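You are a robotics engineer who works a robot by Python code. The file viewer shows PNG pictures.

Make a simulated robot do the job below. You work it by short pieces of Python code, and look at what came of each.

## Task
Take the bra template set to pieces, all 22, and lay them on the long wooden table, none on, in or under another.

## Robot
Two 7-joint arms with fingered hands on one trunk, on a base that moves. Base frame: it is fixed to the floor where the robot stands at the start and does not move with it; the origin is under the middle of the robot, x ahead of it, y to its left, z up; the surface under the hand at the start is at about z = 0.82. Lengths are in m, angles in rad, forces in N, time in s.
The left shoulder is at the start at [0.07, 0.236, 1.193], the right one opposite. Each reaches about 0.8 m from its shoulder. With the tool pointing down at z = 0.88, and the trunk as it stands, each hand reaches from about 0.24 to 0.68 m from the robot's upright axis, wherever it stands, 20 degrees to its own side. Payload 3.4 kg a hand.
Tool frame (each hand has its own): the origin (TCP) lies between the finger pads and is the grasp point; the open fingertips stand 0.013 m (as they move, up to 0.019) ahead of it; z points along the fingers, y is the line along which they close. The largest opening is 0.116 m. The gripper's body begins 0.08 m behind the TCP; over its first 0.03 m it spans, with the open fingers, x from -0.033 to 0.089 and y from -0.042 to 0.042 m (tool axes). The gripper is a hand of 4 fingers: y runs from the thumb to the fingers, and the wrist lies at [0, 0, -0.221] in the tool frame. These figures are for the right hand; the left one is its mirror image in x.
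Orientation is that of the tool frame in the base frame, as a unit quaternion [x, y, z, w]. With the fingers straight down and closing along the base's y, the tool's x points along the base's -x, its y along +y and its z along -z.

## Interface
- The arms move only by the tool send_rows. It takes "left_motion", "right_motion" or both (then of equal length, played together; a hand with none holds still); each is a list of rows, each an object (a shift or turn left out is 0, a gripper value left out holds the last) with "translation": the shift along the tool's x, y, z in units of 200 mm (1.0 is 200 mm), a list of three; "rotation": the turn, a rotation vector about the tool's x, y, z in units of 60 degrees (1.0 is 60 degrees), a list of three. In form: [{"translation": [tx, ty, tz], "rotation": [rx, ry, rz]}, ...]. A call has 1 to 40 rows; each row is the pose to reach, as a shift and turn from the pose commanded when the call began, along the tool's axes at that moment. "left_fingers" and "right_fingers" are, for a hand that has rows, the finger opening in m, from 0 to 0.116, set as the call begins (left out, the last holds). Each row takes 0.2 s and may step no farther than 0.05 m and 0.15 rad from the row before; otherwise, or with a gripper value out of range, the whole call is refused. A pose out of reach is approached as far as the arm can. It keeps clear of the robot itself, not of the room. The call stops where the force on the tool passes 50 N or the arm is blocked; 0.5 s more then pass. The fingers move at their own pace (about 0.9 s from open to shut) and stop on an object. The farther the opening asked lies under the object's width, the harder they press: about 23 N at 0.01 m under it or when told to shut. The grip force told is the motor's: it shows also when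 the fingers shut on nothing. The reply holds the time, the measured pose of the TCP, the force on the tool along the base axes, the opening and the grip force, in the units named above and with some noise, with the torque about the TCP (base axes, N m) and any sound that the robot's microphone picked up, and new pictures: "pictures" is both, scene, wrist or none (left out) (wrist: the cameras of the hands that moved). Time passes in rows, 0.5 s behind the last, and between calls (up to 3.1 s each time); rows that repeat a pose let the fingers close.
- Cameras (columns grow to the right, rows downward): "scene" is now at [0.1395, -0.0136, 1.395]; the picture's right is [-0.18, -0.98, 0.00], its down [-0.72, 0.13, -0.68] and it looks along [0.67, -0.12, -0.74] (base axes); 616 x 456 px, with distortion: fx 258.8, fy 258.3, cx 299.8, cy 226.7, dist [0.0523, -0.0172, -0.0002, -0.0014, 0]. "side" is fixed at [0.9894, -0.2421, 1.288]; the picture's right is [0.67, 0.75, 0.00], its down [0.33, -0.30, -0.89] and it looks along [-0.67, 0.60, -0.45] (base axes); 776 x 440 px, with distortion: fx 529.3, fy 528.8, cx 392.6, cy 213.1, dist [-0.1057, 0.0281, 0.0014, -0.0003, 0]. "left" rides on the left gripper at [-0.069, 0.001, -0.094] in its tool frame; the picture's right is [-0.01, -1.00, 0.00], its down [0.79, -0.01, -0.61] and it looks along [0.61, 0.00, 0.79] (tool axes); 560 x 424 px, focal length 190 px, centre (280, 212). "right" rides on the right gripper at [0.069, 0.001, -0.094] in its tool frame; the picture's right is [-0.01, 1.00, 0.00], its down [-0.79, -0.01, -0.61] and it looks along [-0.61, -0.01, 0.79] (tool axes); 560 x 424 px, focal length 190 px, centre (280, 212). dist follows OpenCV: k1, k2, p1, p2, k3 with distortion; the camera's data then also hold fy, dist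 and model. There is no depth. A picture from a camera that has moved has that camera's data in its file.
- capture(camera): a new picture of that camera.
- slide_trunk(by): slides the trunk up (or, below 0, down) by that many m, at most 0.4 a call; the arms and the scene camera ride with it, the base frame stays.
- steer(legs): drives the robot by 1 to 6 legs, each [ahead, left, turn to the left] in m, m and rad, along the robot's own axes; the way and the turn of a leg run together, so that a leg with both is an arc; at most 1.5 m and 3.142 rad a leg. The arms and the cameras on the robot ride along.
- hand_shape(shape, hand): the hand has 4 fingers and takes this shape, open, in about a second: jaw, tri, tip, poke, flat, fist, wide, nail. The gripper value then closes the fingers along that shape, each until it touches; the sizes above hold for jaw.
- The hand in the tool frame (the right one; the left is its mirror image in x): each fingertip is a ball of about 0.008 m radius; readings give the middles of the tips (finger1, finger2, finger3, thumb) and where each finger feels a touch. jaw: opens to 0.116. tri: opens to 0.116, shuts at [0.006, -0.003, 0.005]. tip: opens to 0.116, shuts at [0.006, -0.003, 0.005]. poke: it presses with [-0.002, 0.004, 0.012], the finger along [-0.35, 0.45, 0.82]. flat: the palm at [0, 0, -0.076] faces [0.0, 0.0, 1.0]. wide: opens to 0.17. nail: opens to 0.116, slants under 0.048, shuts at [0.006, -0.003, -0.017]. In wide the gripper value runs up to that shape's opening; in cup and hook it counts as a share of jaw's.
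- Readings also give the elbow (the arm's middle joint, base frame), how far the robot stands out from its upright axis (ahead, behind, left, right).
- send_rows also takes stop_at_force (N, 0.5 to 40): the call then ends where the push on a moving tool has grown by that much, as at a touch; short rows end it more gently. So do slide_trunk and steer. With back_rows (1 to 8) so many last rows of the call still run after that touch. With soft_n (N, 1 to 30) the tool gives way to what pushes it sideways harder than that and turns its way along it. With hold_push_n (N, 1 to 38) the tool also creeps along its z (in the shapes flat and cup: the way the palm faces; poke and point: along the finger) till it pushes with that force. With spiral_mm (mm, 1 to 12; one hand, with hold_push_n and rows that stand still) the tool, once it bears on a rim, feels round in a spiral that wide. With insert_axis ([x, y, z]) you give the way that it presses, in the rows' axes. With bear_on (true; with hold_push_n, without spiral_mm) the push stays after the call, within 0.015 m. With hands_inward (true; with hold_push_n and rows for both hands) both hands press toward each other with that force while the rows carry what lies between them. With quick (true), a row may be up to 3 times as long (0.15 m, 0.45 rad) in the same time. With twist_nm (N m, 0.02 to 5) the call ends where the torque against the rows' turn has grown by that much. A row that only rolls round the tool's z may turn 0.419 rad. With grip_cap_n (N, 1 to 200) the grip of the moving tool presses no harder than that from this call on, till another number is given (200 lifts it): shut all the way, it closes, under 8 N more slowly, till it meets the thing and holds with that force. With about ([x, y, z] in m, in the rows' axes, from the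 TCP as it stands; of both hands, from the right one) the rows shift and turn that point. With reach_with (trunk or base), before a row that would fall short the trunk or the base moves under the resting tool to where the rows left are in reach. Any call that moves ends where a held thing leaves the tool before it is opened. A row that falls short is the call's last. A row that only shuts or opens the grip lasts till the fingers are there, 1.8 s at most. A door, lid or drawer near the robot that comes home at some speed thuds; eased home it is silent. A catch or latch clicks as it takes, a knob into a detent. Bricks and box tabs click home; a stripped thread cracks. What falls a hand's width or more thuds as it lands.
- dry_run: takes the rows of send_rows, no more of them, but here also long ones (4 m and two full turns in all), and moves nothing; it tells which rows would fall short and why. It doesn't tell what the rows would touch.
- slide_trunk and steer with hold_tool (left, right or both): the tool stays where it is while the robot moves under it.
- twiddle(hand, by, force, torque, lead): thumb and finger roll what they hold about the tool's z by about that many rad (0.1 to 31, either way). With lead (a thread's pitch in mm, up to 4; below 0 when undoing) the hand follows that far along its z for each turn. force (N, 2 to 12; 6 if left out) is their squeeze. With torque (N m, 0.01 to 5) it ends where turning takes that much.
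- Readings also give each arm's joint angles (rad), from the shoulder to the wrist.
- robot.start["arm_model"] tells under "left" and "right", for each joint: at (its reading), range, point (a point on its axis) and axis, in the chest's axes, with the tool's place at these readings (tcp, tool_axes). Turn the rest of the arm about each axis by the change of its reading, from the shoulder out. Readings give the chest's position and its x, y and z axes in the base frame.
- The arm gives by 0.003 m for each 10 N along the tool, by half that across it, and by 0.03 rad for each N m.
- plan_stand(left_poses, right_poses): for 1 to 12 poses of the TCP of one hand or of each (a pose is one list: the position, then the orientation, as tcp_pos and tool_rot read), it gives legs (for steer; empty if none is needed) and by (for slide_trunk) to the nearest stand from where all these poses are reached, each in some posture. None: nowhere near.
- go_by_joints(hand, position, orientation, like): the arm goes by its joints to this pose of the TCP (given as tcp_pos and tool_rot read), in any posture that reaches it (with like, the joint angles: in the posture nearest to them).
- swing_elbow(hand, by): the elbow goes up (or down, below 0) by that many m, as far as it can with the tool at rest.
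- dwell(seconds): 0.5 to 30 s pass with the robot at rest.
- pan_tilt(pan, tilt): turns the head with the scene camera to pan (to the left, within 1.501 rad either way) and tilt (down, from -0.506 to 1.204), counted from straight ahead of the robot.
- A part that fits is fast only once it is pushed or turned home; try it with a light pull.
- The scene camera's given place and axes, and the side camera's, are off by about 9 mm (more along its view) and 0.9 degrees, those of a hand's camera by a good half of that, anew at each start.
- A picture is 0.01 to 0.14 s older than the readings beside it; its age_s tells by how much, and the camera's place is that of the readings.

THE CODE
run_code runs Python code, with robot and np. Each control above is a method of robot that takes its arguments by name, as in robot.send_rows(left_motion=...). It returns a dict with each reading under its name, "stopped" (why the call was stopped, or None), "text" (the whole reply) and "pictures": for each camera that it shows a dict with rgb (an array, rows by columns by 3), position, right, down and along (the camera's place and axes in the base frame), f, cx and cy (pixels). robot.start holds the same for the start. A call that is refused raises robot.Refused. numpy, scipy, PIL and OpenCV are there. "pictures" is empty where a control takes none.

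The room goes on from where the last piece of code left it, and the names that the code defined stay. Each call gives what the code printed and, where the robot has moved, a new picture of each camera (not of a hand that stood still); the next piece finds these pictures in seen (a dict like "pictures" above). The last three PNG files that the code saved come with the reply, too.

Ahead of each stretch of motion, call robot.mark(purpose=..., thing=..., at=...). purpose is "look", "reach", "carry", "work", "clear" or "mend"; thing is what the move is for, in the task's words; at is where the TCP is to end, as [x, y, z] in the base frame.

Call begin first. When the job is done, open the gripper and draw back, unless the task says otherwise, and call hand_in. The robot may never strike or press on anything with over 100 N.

Request:
begin()

```text
The code runs in /workdir/runs/start0.
time: 0.0
left_tcp_pos: [0.3248, 0.4081, 1.0578]
left_tool_rot: [0.0, 1.0, 0.0, 0.0]
left_ft_force: [0.4, -1.8, -0.5]
left_ft_torque: [-0.02, 0.01, -0.01]
left_width: 0.1158
left_grasp_force: 0.0
left_shape: jaw
left_fingertips: [[-0.0195, 0.0655, 0.0055], [0.0195, 0.0664, 0.005], [0.0186, -0.0663, 0.0052], [-0.0184, -0.0658, 0.0051]]
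left_joint angles: [-0.466, 1.337, 0.876, 2.192, -1.515, 2.014, -1.087]
left_elbow: [0.0718, 0.5067, 1.146]
right_tcp_pos: [0.3464, 0.033, 1.0788]
right_tool_rot: [-0.001, 1.0, 0.0, 0.0]
right_ft_force: [0.1, -0.5, 0.6]
right_ft_torque: [-0.02, 0.01, 0.0]
right_width: 0.1158
right_grasp_force: 0.0
right_shape: jaw
right_fingertips: [[0.0189, 0.0654, 0.0053], [-0.0186, 0.0659, 0.0057], [-0.0187, -0.0656, 0.0044], [0.0188, -0.0654, 0.0048]]
right_joint angles: [1.449, 0.127, -1.129, 1.831, 1.559, -2.011, 0.103]
right_elbow: [0.3426, -0.2457, 1.1737]
trunk travel left (down, up): [-0.7, 0.24]
robot x, y, heading: [-0.0005, 0.0021, 0.002]
stands out: [0.421, 0.263, 0.576, 0.308]
chest position: [0.0028, 0.0022, 1.1936]
chest axes: [[1.0, 0.0, -0.0021], [0.0, 1.0, -0.0016], [0.0021, 0.0016, 1.0]]
head pan, tilt: [-0.18, 0.826]
at 0 s; pictures: scene, right, left, side
```

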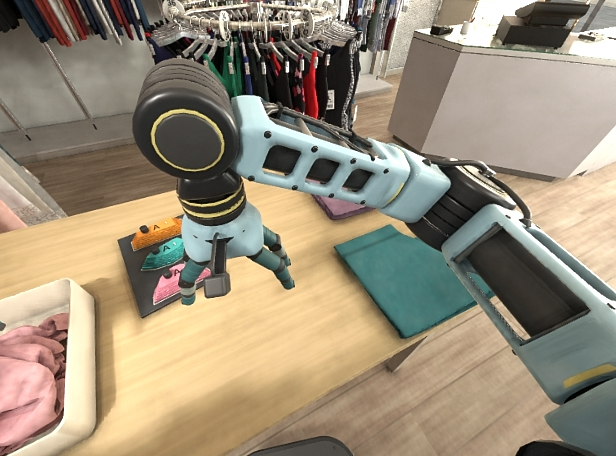

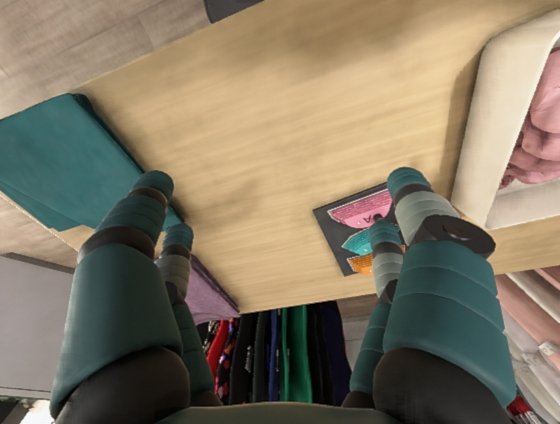

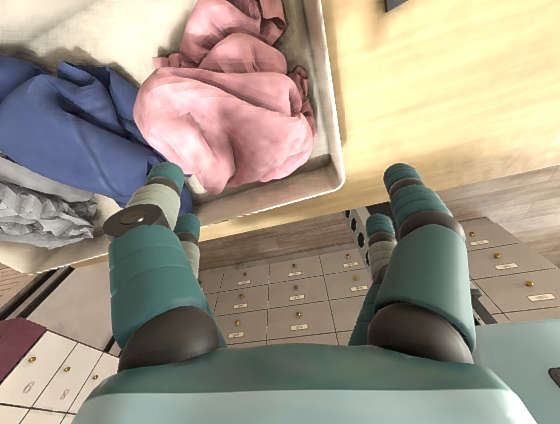

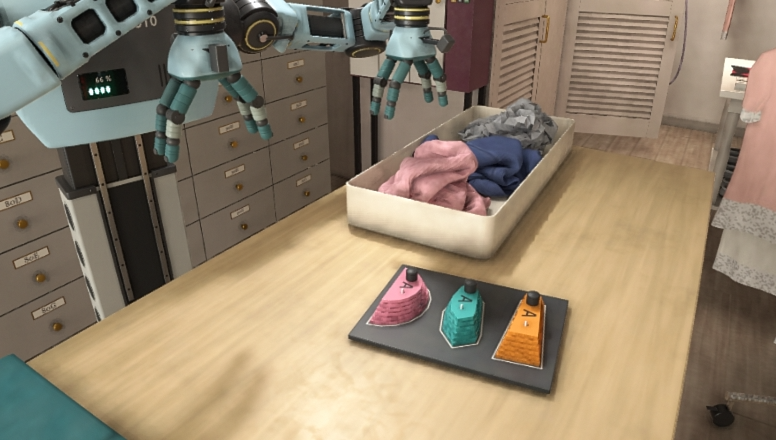

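```python
from PIL import Image
import cv2, os
print(os.getcwd())
S=robot.start
print(S.keys())
for k,p in S['pictures'].items():
    print(k,{a:(b if a!='rgb' else b.shape) for a,b in p.items()})
def crop(p,box,s,name):
    im=Image.fromarray(p['rgb'] if isinstance(p,dict) else p).crop(box)
    im=im.resize((int(im.width*s),int(im.height*s)),Image.BICUBIC); im.save(name)
crop(S['pictures']['side'],(335,245,585,405),5,'a.png')
crop(S['pictures']['scene'],(105,195,245,335),7,'b.png')
crop(S['pictures']['right'],(300,170,420,290),8,'c.png')
print(S['arm_model'])
```

```text
/workdir/runs/start0
dict_keys(['stopped', 'text', 'time', 'left_tcp_pos', 'left_tool_rot', 'left_ft_force', 'left_ft_torque', 'left_width', 'left_grasp_force', 'left_shape', 'left_fingertips', 'left_joint angles', 'left_elbow', 'right_tcp_pos', 'right_tool_rot', 'right_ft_force', 'right_ft_torque', 'right_width', 'right_grasp_force', 'right_shape', 'right_fingertips', 'right_joint angles', 'right_elbow', 'trunk travel left (down, up)', 'robot x, y, heading', 'stands out', 'chest position', 'chest axes', 'head pan, tilt', 'pictures', 'arm_model'])
scene {'position': array([ 0.1395, -0.0136,  1.395 ]), 'right': array([-0.1794, -0.9838,  0.0019]), 'down': array([-0.724 ,  0.1307, -0.6773]), 'along': array([ 0.6661, -0.1229, -0.7357]), 'f': 258.8, 'cx': 299.8, 'cy': 226.7, 'fy': 258.3, 'dist': array([ 0.0523, -0.0172, -0.0002, -0.0014,  0.    ]), 'model': 'radial', 'age_s': 0.037, 'rgb': (456, 616, 3)}
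right {'position': array([0.2781, 0.033 , 1.1737]), 'right': array([9.3e-03, 1.0e+00, 1.0e-04]), 'down': array([ 0.7961, -0.0074,  0.6051]), 'along': array([ 0.605 , -0.0055, -0.7961]), 'f': 189.5, 'cx': 280.0, 'cy': 212.0, 'age_s': 0.053, 'rgb': (424, 560, 3)}
left {'position': array([0.3945, 0.4077, 1.1501]), 'right': array([ 9.3e-03, -1.0e+00, -1.0e-04]), 'down': array([-0.795 , -0.0075,  0.6066]), 'along': array([-0.6066, -0.0056, -0.795 ]), 'f': 189.5, 'cx': 280.0, 'cy': 212.0, 'age_s': 0.023, 'rgb': (424, 560, 3)}
side {'position': array([ 0.9894, -0.2421,  1.288 ]), 'right': array([0.6658, 0.7461, 0.    ]), 'down': array([ 0.3341, -0.2981, -0.8942]), 'along': array([-0.6672,  0.5953, -0.4477]), 'f': 529.3, 'cx': 392.6, 'cy': 213.1, 'fy': 528.8, 'dist': array([-0.1057,  0.0281,  0.0014, -0.0003,  0.    ]), 'model': 'radial', 'age_s': 0.084, 'rgb': (440, 776, 3)}
{'left': {'at': [-0.46618, 1.33622, 0.87563, 2.19161, -1.51477, 2.01376, -1.08717], 'range': [[-1.15192, 2.96706], [-0.40143, 2.56563], [-2.56563, 2.56563], [0.03491, 2.51327], [-2.86234, 2.86234], [-2.00713, 2.00713], [-3.00197, 3.00197]], 'point': [[0.0675, 0.1673, 0.0005], [0.0675, 0.2342, 0.0006], [0.059, 0.314, -0.0163], [0.0651, 0.5054, -0.0449], [0.1553, 0.4901, -0.0015], [0.3201, 0.4032, 0.0873], [0.3203, 0.4033, 0.0323]], 'axis': [[0.0, -1.0, -0.0016], [0.8942, 0.0007, -0.4476], [0.104, -0.9729, 0.2063], [0.4078, -0.1474, -0.9011], [-0.7984, 0.4212, -0.4303], [0.4651, 0.8852, 0.0035], [-0.0033, -0.0022, 1.0]], 'slides': [False, False, False, False, False, False, False], 'tcp': [0.3209, 0.4037, -0.1342], 'tool_axes': [[-1.0, 0.0003, -0.0033], [0.0003, 1.0, 0.0022], [0.0033, 0.0022, -1.0]]}, 'right': {'at': [1.44897, 0.12811, -1.12975, 1.83155, 1.55788, -2.01079, 0.10245], 'range': [[-1.15192, 2.96706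], [-0.40143, 2.56563], [-2.56563, 2.56563], [0.03491, 2.51327], [-2.86234, 2.86234], [-2.00713, 2.00713], [-3.00197, 3.00197]], 'point': [[0.0676, -0.1711, 0.0], [0.0676, -0.238, -0.0002], [0.1483, -0.2485, -0.0099], [0.3416, -0.2472, -0.0208], [0.361, -0.1568, 0.0205], [0.3417, 0.0287, 0.1089], [0.3418, 0.0288, 0.0539]], 'axis': [[0.0, -1.0, -0.0016], [-0.1194, 0.0016, -0.9928], [0.9847, -0.1276, -0.1187], [0.0538, -0.4249, 0.9036], [-0.0938, 0.8988, 0.4282], [0.9947, 0.1023, 0.0031], [0.0029, 0.0027, -1.0]], 'slides': [False, False, False, False, False, False, False], 'tcp': [0.3423, 0.0293, -0.1125], 'tool_axes': [[-1.0, 0.0, -0.0029], [0.0, 1.0, 0.0027], [0.0029, 0.0027, -1.0]]}}
at 0 s; pictures: a.png, b.png, c.png
```

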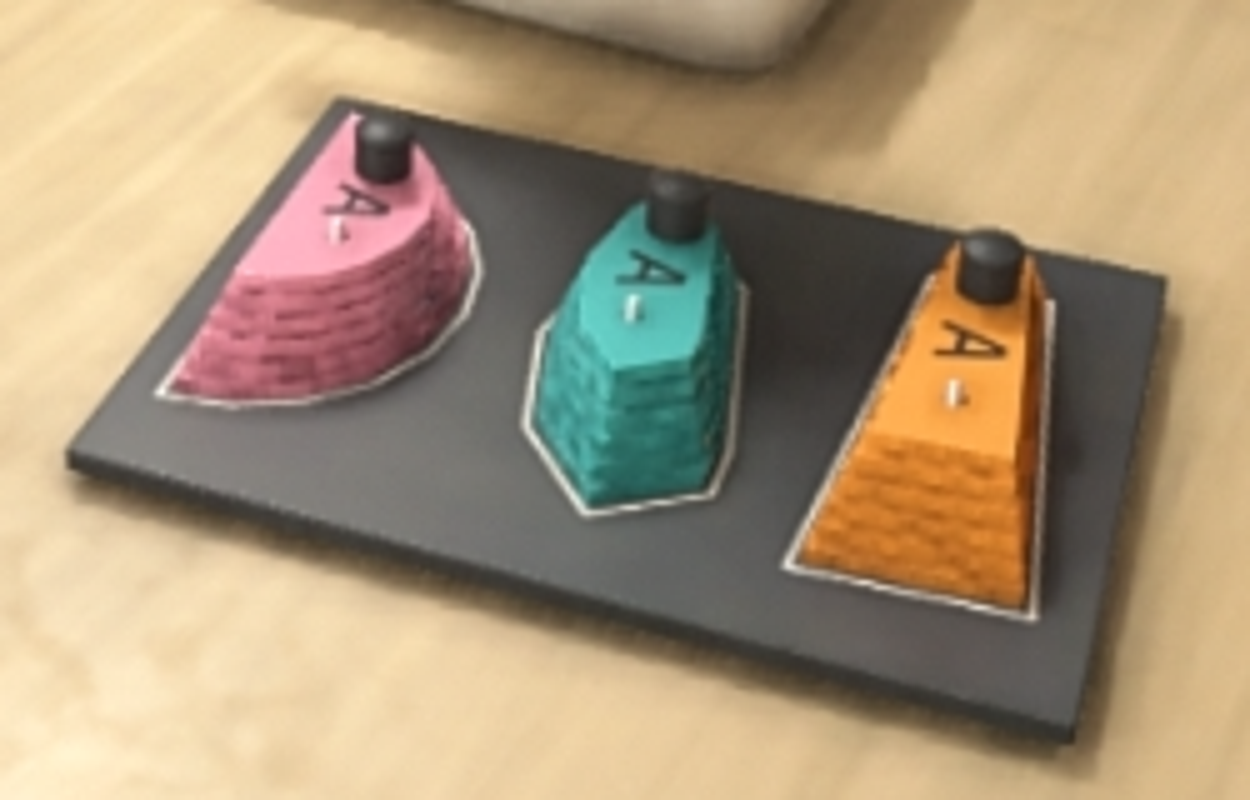

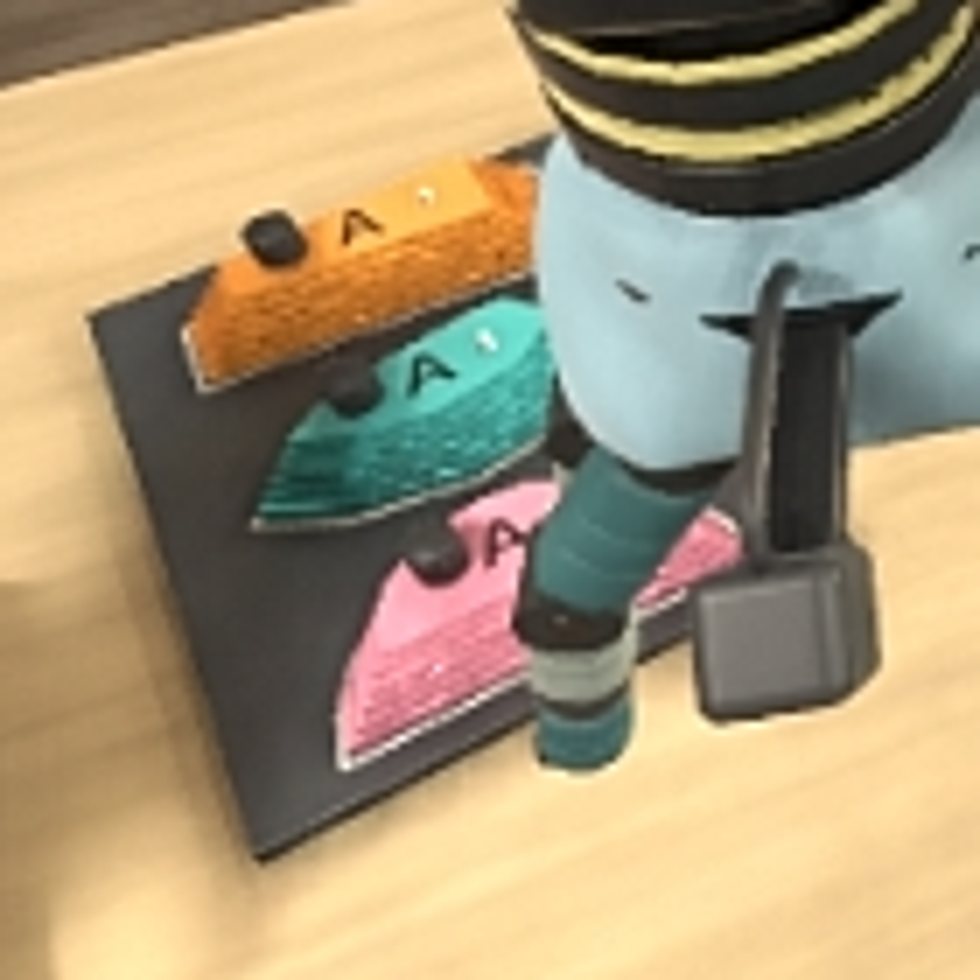

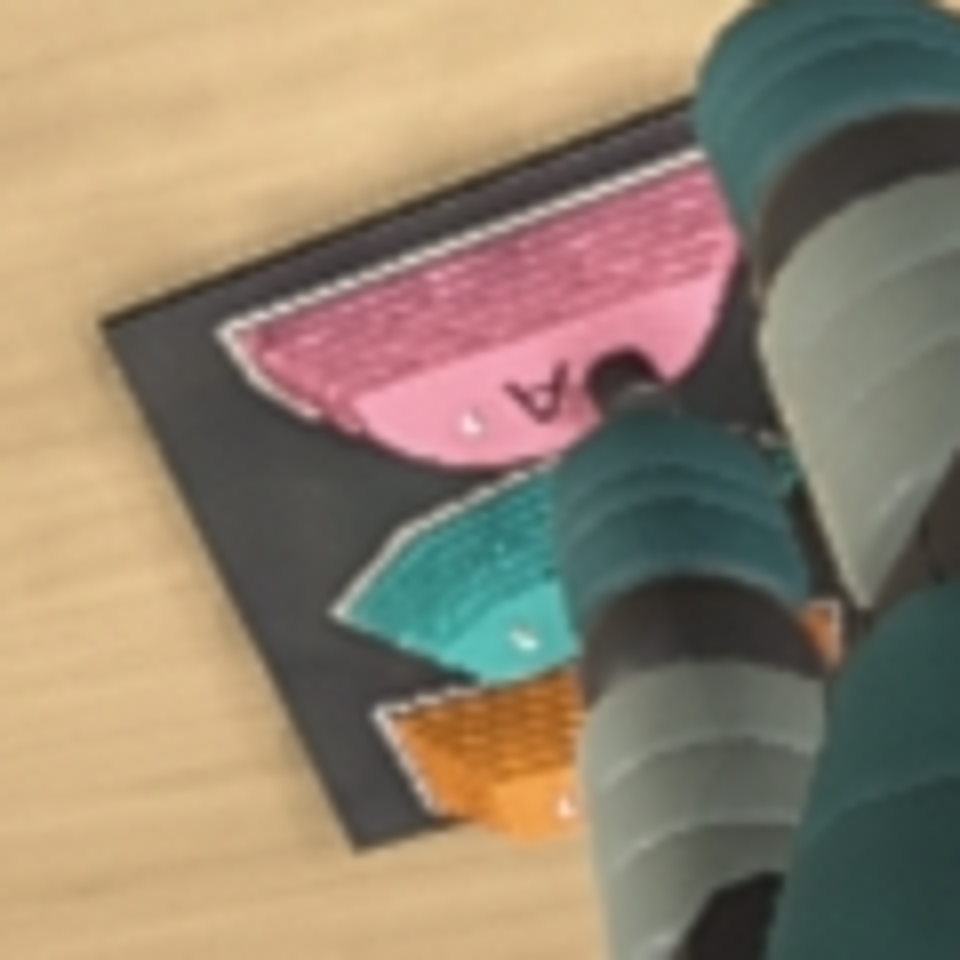

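```python
from scipy.spatial.transform import Rotation as Rot
from scipy.optimize import least_squares
def KD(p):
    K=np.array([[p['f'],0,p['cx']],[0,p.get('fy',p['f']),p['cy']],[0,0,1.]])
    return K,np.array(p.get('dist',np.zeros(5)),float)
def RC(p):
    R=np.array([p['right'],p['down'],p['along']],float)
    u,s,v=np.linalg.svd(R); return u@v
def ray(p,uv):
    K,D=KD(p); uv=np.array(uv,float).reshape(-1,1,2)
    n=cv2.undistortPointsIter(uv,K,D,None,None,(3,50,1e-9)).reshape(-1,2)
    d=np.c_[n,np.ones(len(n))]@RC(p)
    return d/np.linalg.norm(d,axis=1,keepdims=True)
def onz(p,uv,z):
    d=ray(p,uv); o=np.array(p['position'])
    r=o+d*((z-o[2])/d[:,2])[:,None]
    return r[0] if np.ndim(uv)==1 else r
def proj(p,X):
    X=np.array(X,float); K,D=KD(p)
    Xc=(X.reshape(-1,3)-p['position'])@RC(p).T
    uv=cv2.projectPoints(Xc,np.zeros(3),np.zeros(3),K,D)[0].reshape(-1,2)
    return uv[0] if X.ndim==1 else uv
def tri(obs):
    A=np.zeros((3,3));b=np.zeros(3)
    for p,uv in obs:
        d=ray(p,uv)[0];M=np.eye(3)-np.outer(d,d);A+=M;b+=M@p['position']
    X=np.linalg.solve(A,b)
    return X,[np.round(proj(p,X)-uv,1) for p,uv in obs]
def cap(c,n=1):
    ps=[robot.capture(camera=c)['pictures'][c] for i in range(n)]
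    p=dict(ps[-1]); p['rgb']=np.mean([q['rgb'] for q in ps],0).round().astype(np.uint8)
    for k in ('position','right','down','along'): p[k]=np.mean([q[k] for q in ps],0)
    return p
def topview(p,x0,x1,y0,y1,z,res,name=None,grid=0.05):
    # picture: up=+x, left=+y
    xs=np.arange(x1,x0,-res); ys=np.arange(y1,y0,-res)
    Y,X=np.meshgrid(ys,xs)
    P=np.c_[X.ravel(),Y.ravel(),np.full(X.size,z)]
    uv=proj(p,P).reshape(len(xs),len(ys),2).astype(np.float32)
    dep=((P-p['position'])@RC(p)[2]).reshape(len(xs),len(ys))
    uv[dep<0.02]=-10
    im=cv2.remap(p['rgb'],uv[...,0],uv[...,1],cv2.INTER_CUBIC)
    if grid:
        for x in np.arange(np.ceil(x0/grid)*grid,x1,grid):
            r=int(round((x1-x)/res)); im[r:r+1,::4]=(255,255,255); cv2.putText(im,'%.2f'%x,(2,r-2),0,0.4,(255,0,0),1)
        for y in np.arange(np.ceil(y0/grid)*grid,y1,grid):
            c=int(round((y1-y)/res)); im[::4,c:c+1]=(255,255,255); cv2.putText(im,'%.2f'%y,(c+2,12),0,0.4,(255,0,0),1)
    if name: Image.fromarray(im).save(name)
    return im
np.set_printoptions(precision=4,suppress=True,linewidth=160)
sd0=cap('side',8); sc0=cap('scene',6); r0=cap('right',6); l0=cap('left',3)
crop(sd0,(335,245,585,405),6,'a.png')
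topview(sd0,0.1,1.1,-0.6,0.7,0.82,0.001,'b.png',0.1)
topview(sc0,0.1,1.1,-0.6,0.7,0.82,0.001,'c.png',0.1)
```

```text
at 0 s; pictures: a.png, b.png, c.png
```

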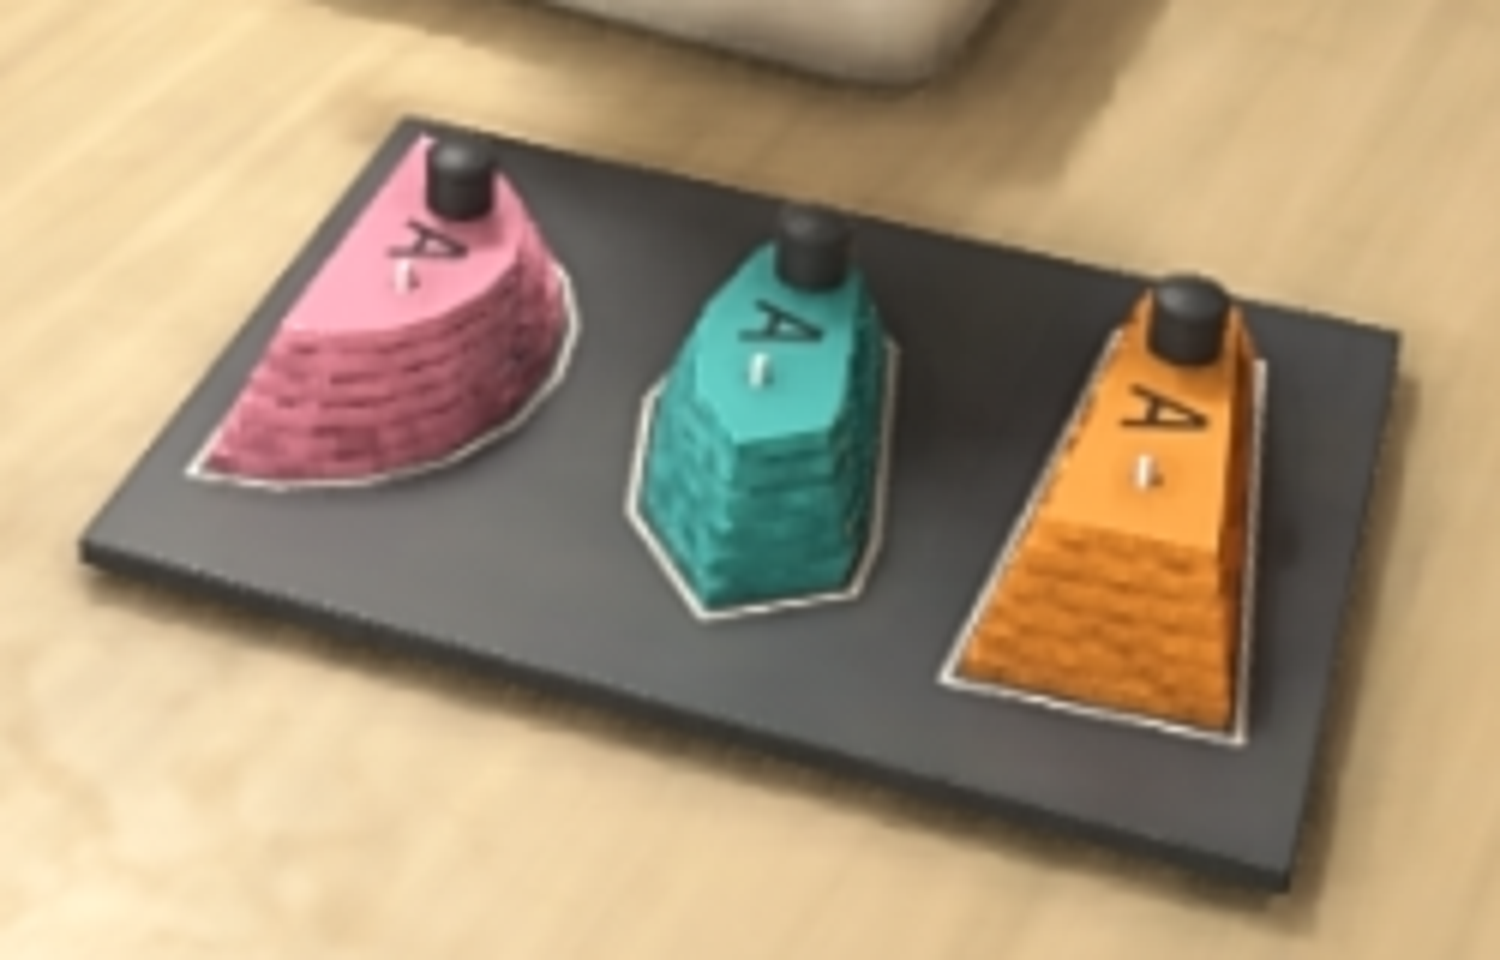

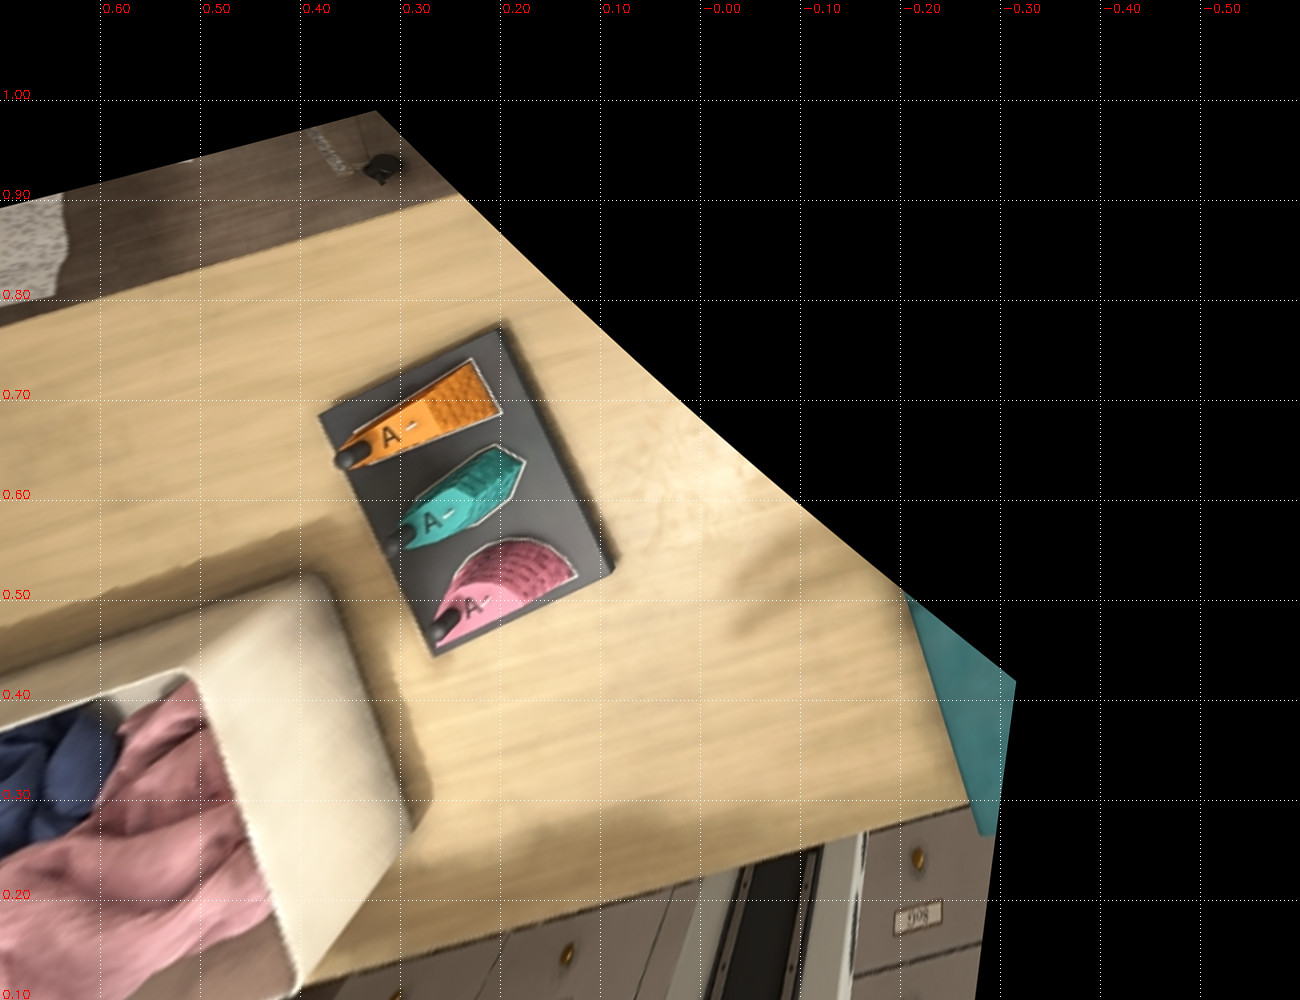

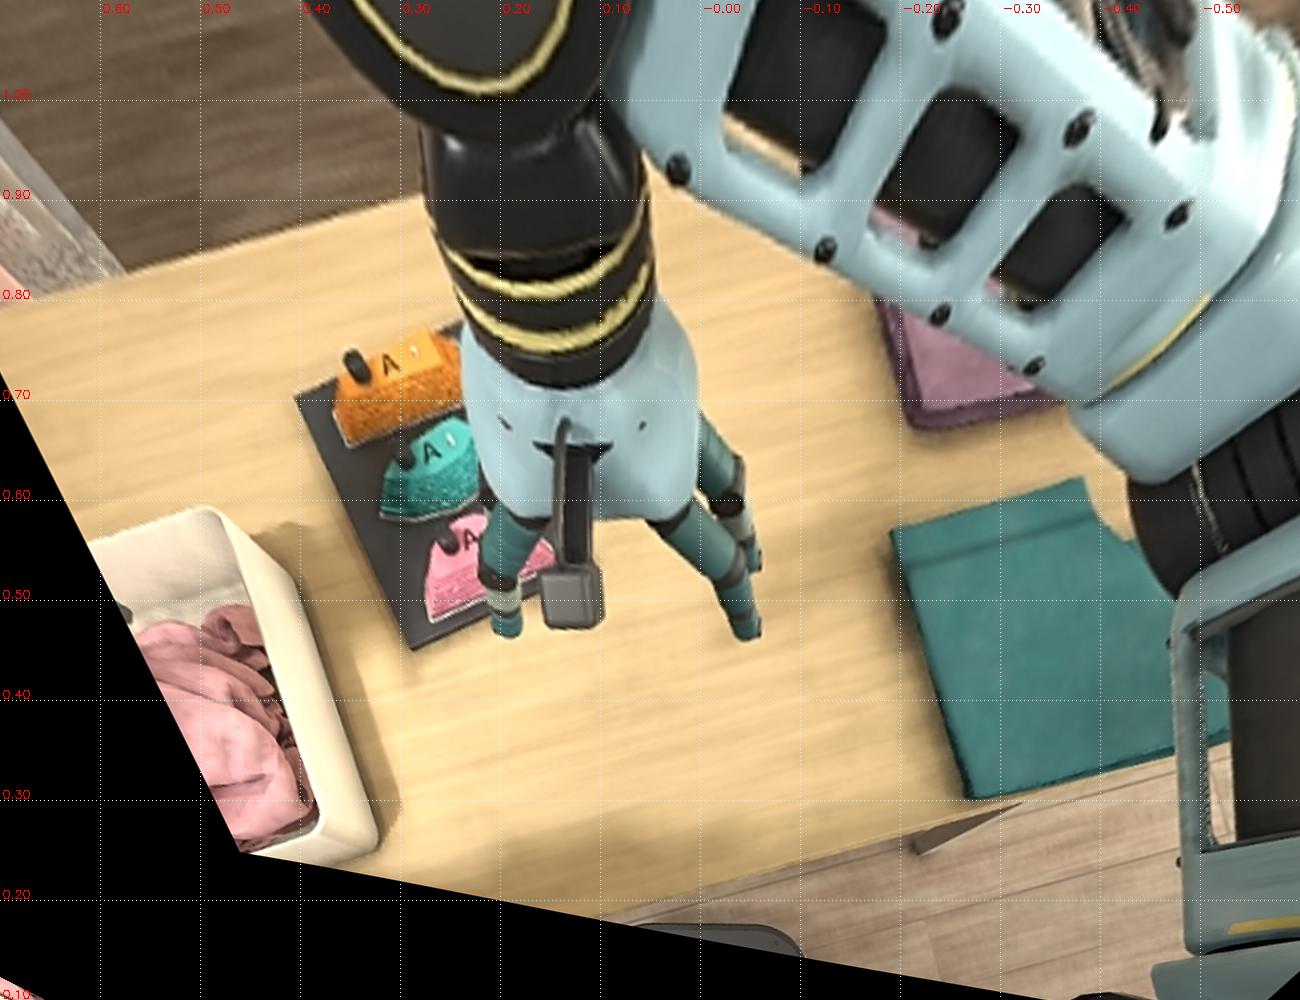

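```python
def sdp(x,y): return np.array([335+(x+.5)/6-.5,245+(y+.5)/6-.5])
def scp(x,y): return np.array([105+(x+.5)/7-.5,195+(y+.5)/7-.5])
def rp(x,y): return np.array([300+(x+.5)/8-.5,170+(y+.5)/8-.5])
F={'cNL':[(sd0,sdp(405,118)),(sc0,scp(256,853))],
 'cFL':[(sd0,sdp(1398,335)),(sc0,scp(88,317))],
 'cNR':[(sd0,sdp(80,541)),(r0,rp(103,328))],
 'cFR':[(sd0,sdp(1288,877)),(r0,rp(357,852))],
 'pinP':[(sd0,sdp(402,262)),(r0,rp(470,428))],
 'pinT':[(sd0,sdp(760,358)),(sc0,scp(485,335)),(r0,rp(524,640))],
 'pinO':[(sd0,sdp(1143,460)),(sc0,scp(425,190)),(r0,rp(568,808))],
 'capP':[(sd0,sdp(461,157)),(sc0,scp(432,548))],
 'capT':[(sd0,sdp(815,222)),(sc0,scp(350,382))],
 'capO':[(sd0,sdp(1191,297)),(sc0,scp(272,228))],
 'AP':[(sd0,sdp(425,243)),(sc0,scp(505,543)),(r0,rp(540,395))],
 'AT':[(sd0,sdp(778,323)),(sc0,scp(430,375))],
 'AO':[(sd0,sdp(1163,410)),(sc0,scp(360,228))],
 'olP':[(sd0,sdp(190,471)),(r0,rp(222,331))],
 'olT':[(sd0,sdp(703,617)),(r0,rp(335,613))],
 'olO':[(sd0,sdp(943,680)),(r0,rp(378,712))],
}
for k,o in F.items(): print(k,*tri(o))
print(onz(sc0,(300,438),0.3),onz(sc0,(300,438),0.2))
crop(r0,(0,0,560,424),2,'a.png'); crop(l0,(0,0,560,424),2,'b.png'); crop(sc0,(0,0,616,456),2,'c.png')
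```

```text
cNL [0.4447 0.2761 0.8244] [array([ 4.9, -4.2]), array([5.1, 1.6])]
cFL [0.6868 0.3897 0.8257] [array([ 4.4, -4.9]), array([3.7, 2. ])]
cNR [0.5329 0.0953 0.827 ] [array([ 6.1, -4. ]), array([-3.9, -1.8])]
cFR [0.774  0.2113 0.8301] [array([ 6.7, -8. ]), array([-3.7, -2.7])]
pinP [0.5375 0.1875 0.8648] [array([ 4.9, -4.9]), array([-4.3, -2.4])]
pinT [0.6189 0.2247 0.8661] [array([ 6.3, -6.8]), array([1.9, 0.5]), array([-3. , -2.3])]
pinO [0.6991 0.2586 0.8667] [array([ 6.3, -7.7]), array([1.4, 0.7]), array([-3.2, -2.3])]
capP [0.5202 0.2226 0.8694] [array([ 4.6, -3.9]), array([3.8, 1.5])]
capT [0.5976 0.263  0.8702] [array([ 3.8, -3.7]), array([3. , 1.4])]
capO [0.6771 0.3029 0.8725] [array([ 4.4, -4.6]), array([3.3, 1.8])]
AP [0.529  0.207  0.8602] [array([ 6.9, -6.6]), array([2.4, 0.2]), array([-3.6, -2.8])]
AT [0.607  0.2417 0.857 ] [array([ 4.5, -4.1]), array([3.3, 1.5])]
AO [0.6876 0.28   0.8574] [array([ 4.3, -4.3]), array([2.9, 1.6])]
olP [0.5318 0.1281 0.8297] [array([ 5.8, -4.3]), array([-4.1, -2. ])]
olT [0.6443 0.1797 0.8309] [array([ 6. , -5.9]), array([-3.8, -2.3])]
olO [0.6922 0.2028 0.8316] [array([ 6. , -6.7]), array([-3.8, -2.5])]
[ 0.2154 -0.031   0.3   ] [ 0.2223 -0.0326  0.2   ]
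at 0 s; pictures: a.png, b.png, c.png
```

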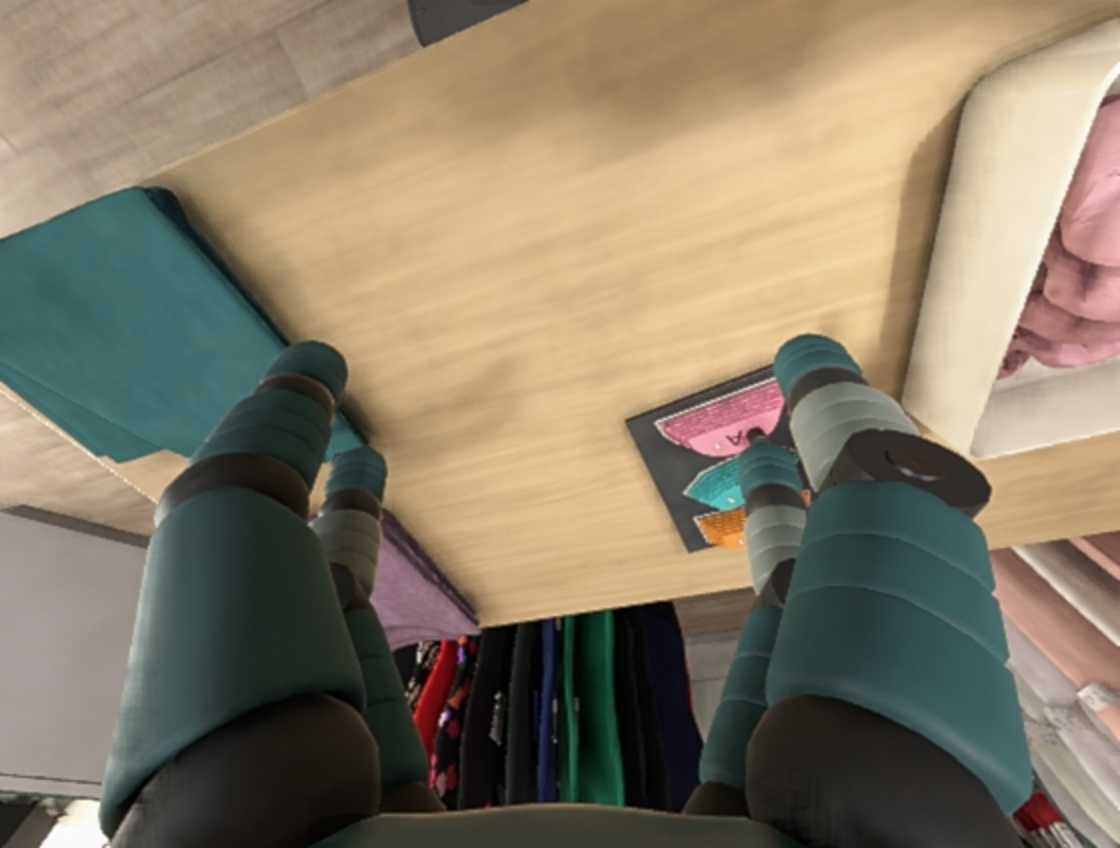

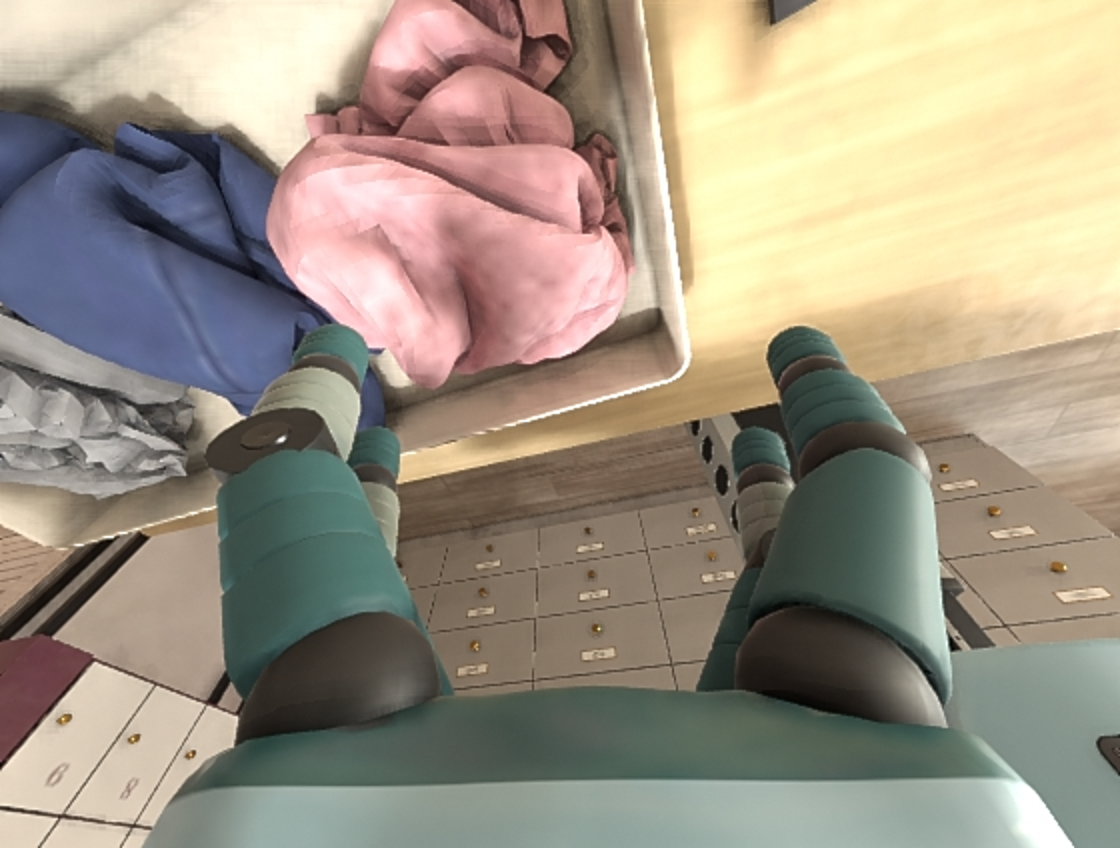

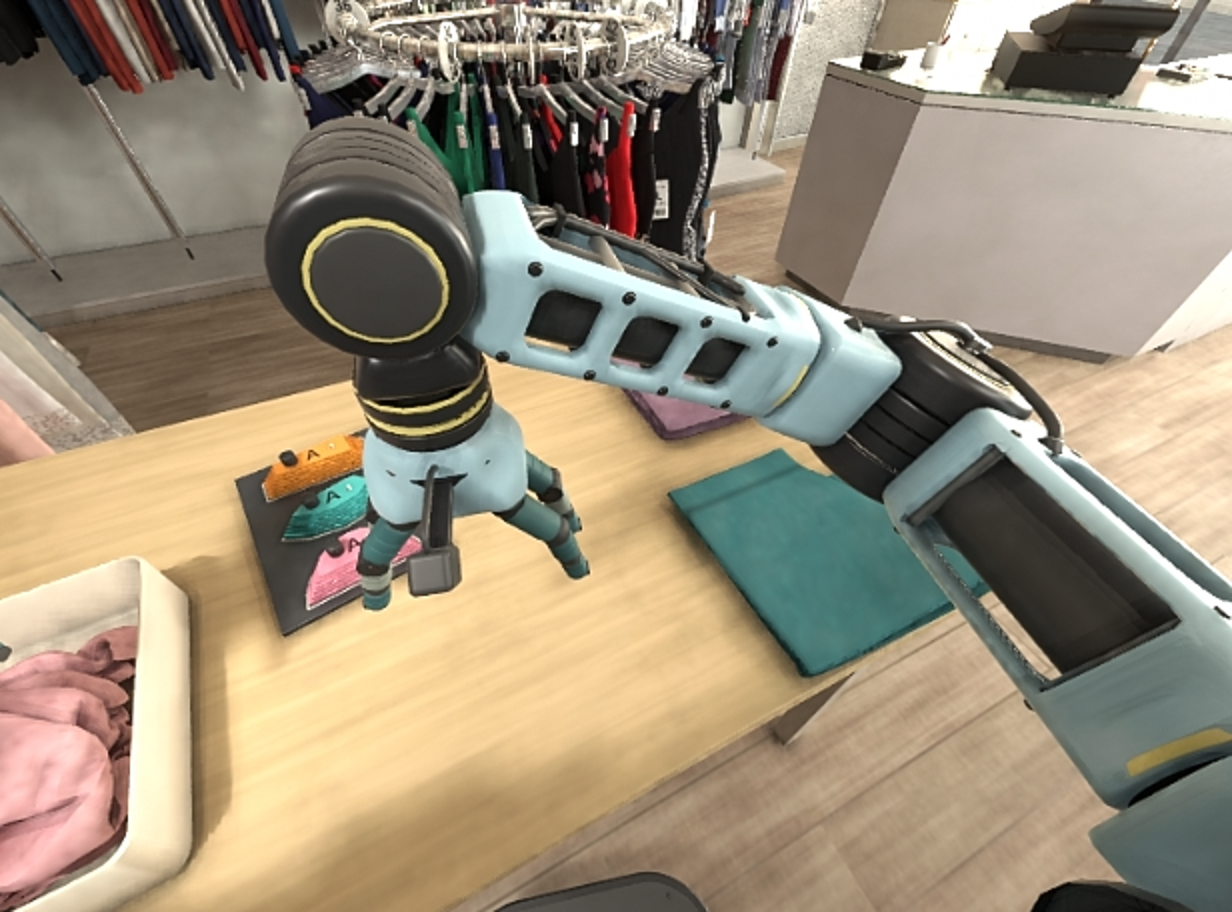

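```python
crop(sd0,(0,0,360,360),3,'a.png'); crop(l0,(300,160,560,424),4,'b.png')
def quat(yaw):  # tool down, tool y at base angle yaw+90deg
    return (Rot.from_euler('z',yaw)*Rot.from_quat([0,1,0,0])).as_quat()
for p in [(0,0,0.82),(0,0,1.0),(0.1,0,0.82),(0.1,0,1.0),(0,0,0.6),(0.1,0,0.6),(0.0,0.1,0.9),(0,-0.1,0.9),(0.0,0,1.19)]:
    print(p,proj(sd0,p)*3)
a=np.radians(25.5-90)
P=[[0.688,0.28,0.85],[0.677,0.303,0.9],[0.529,0.207,0.85],[0.3,0.1,0.83],[0.4,-0.15,0.83],[0.6,-0.1,0.83]]
print(robot.plan_stand(left_poses=[list(p)+list(quat(a)) for p in P])['text'])
print(robot.plan_stand(right_poses=[list(p)+list(quat(a)) for p in P])['text'])
print(robot.plan_stand(left_poses=[list(p)+list(quat(a)) for p in P[:4]])['text'])
```

```text
(0, 0, 0.82) [445.1854 663.9533]
(0, 0, 1.0) [387.0249 400.0913]
(0.1, 0, 0.82) [500.7162 720.5721]
(0.1, 0, 1.0) [441.6631 440.1306]
(0, 0, 0.6) [509.6484 936.4444]
(0.1, 0, 0.6) [ 565.2848 1005.3844]
(0.0, 0.1, 0.9) [570.0778 510.9162]
(0, -0.1, 0.9) [254.8881 596.8364]
(0.0, 0, 1.19) [320.9959  76.3533]
legs: [[0.225, -0.075, 0.0]]
by: 0.1
legs: [[0.15, 0.225, 0.0], [0.0, 0.0, 0.524]]
by: 0.1
legs: [[0.225, -0.075, 0.0]]
by: 0.1
at 0 s; pictures: scene, side, a.png, b.png
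```

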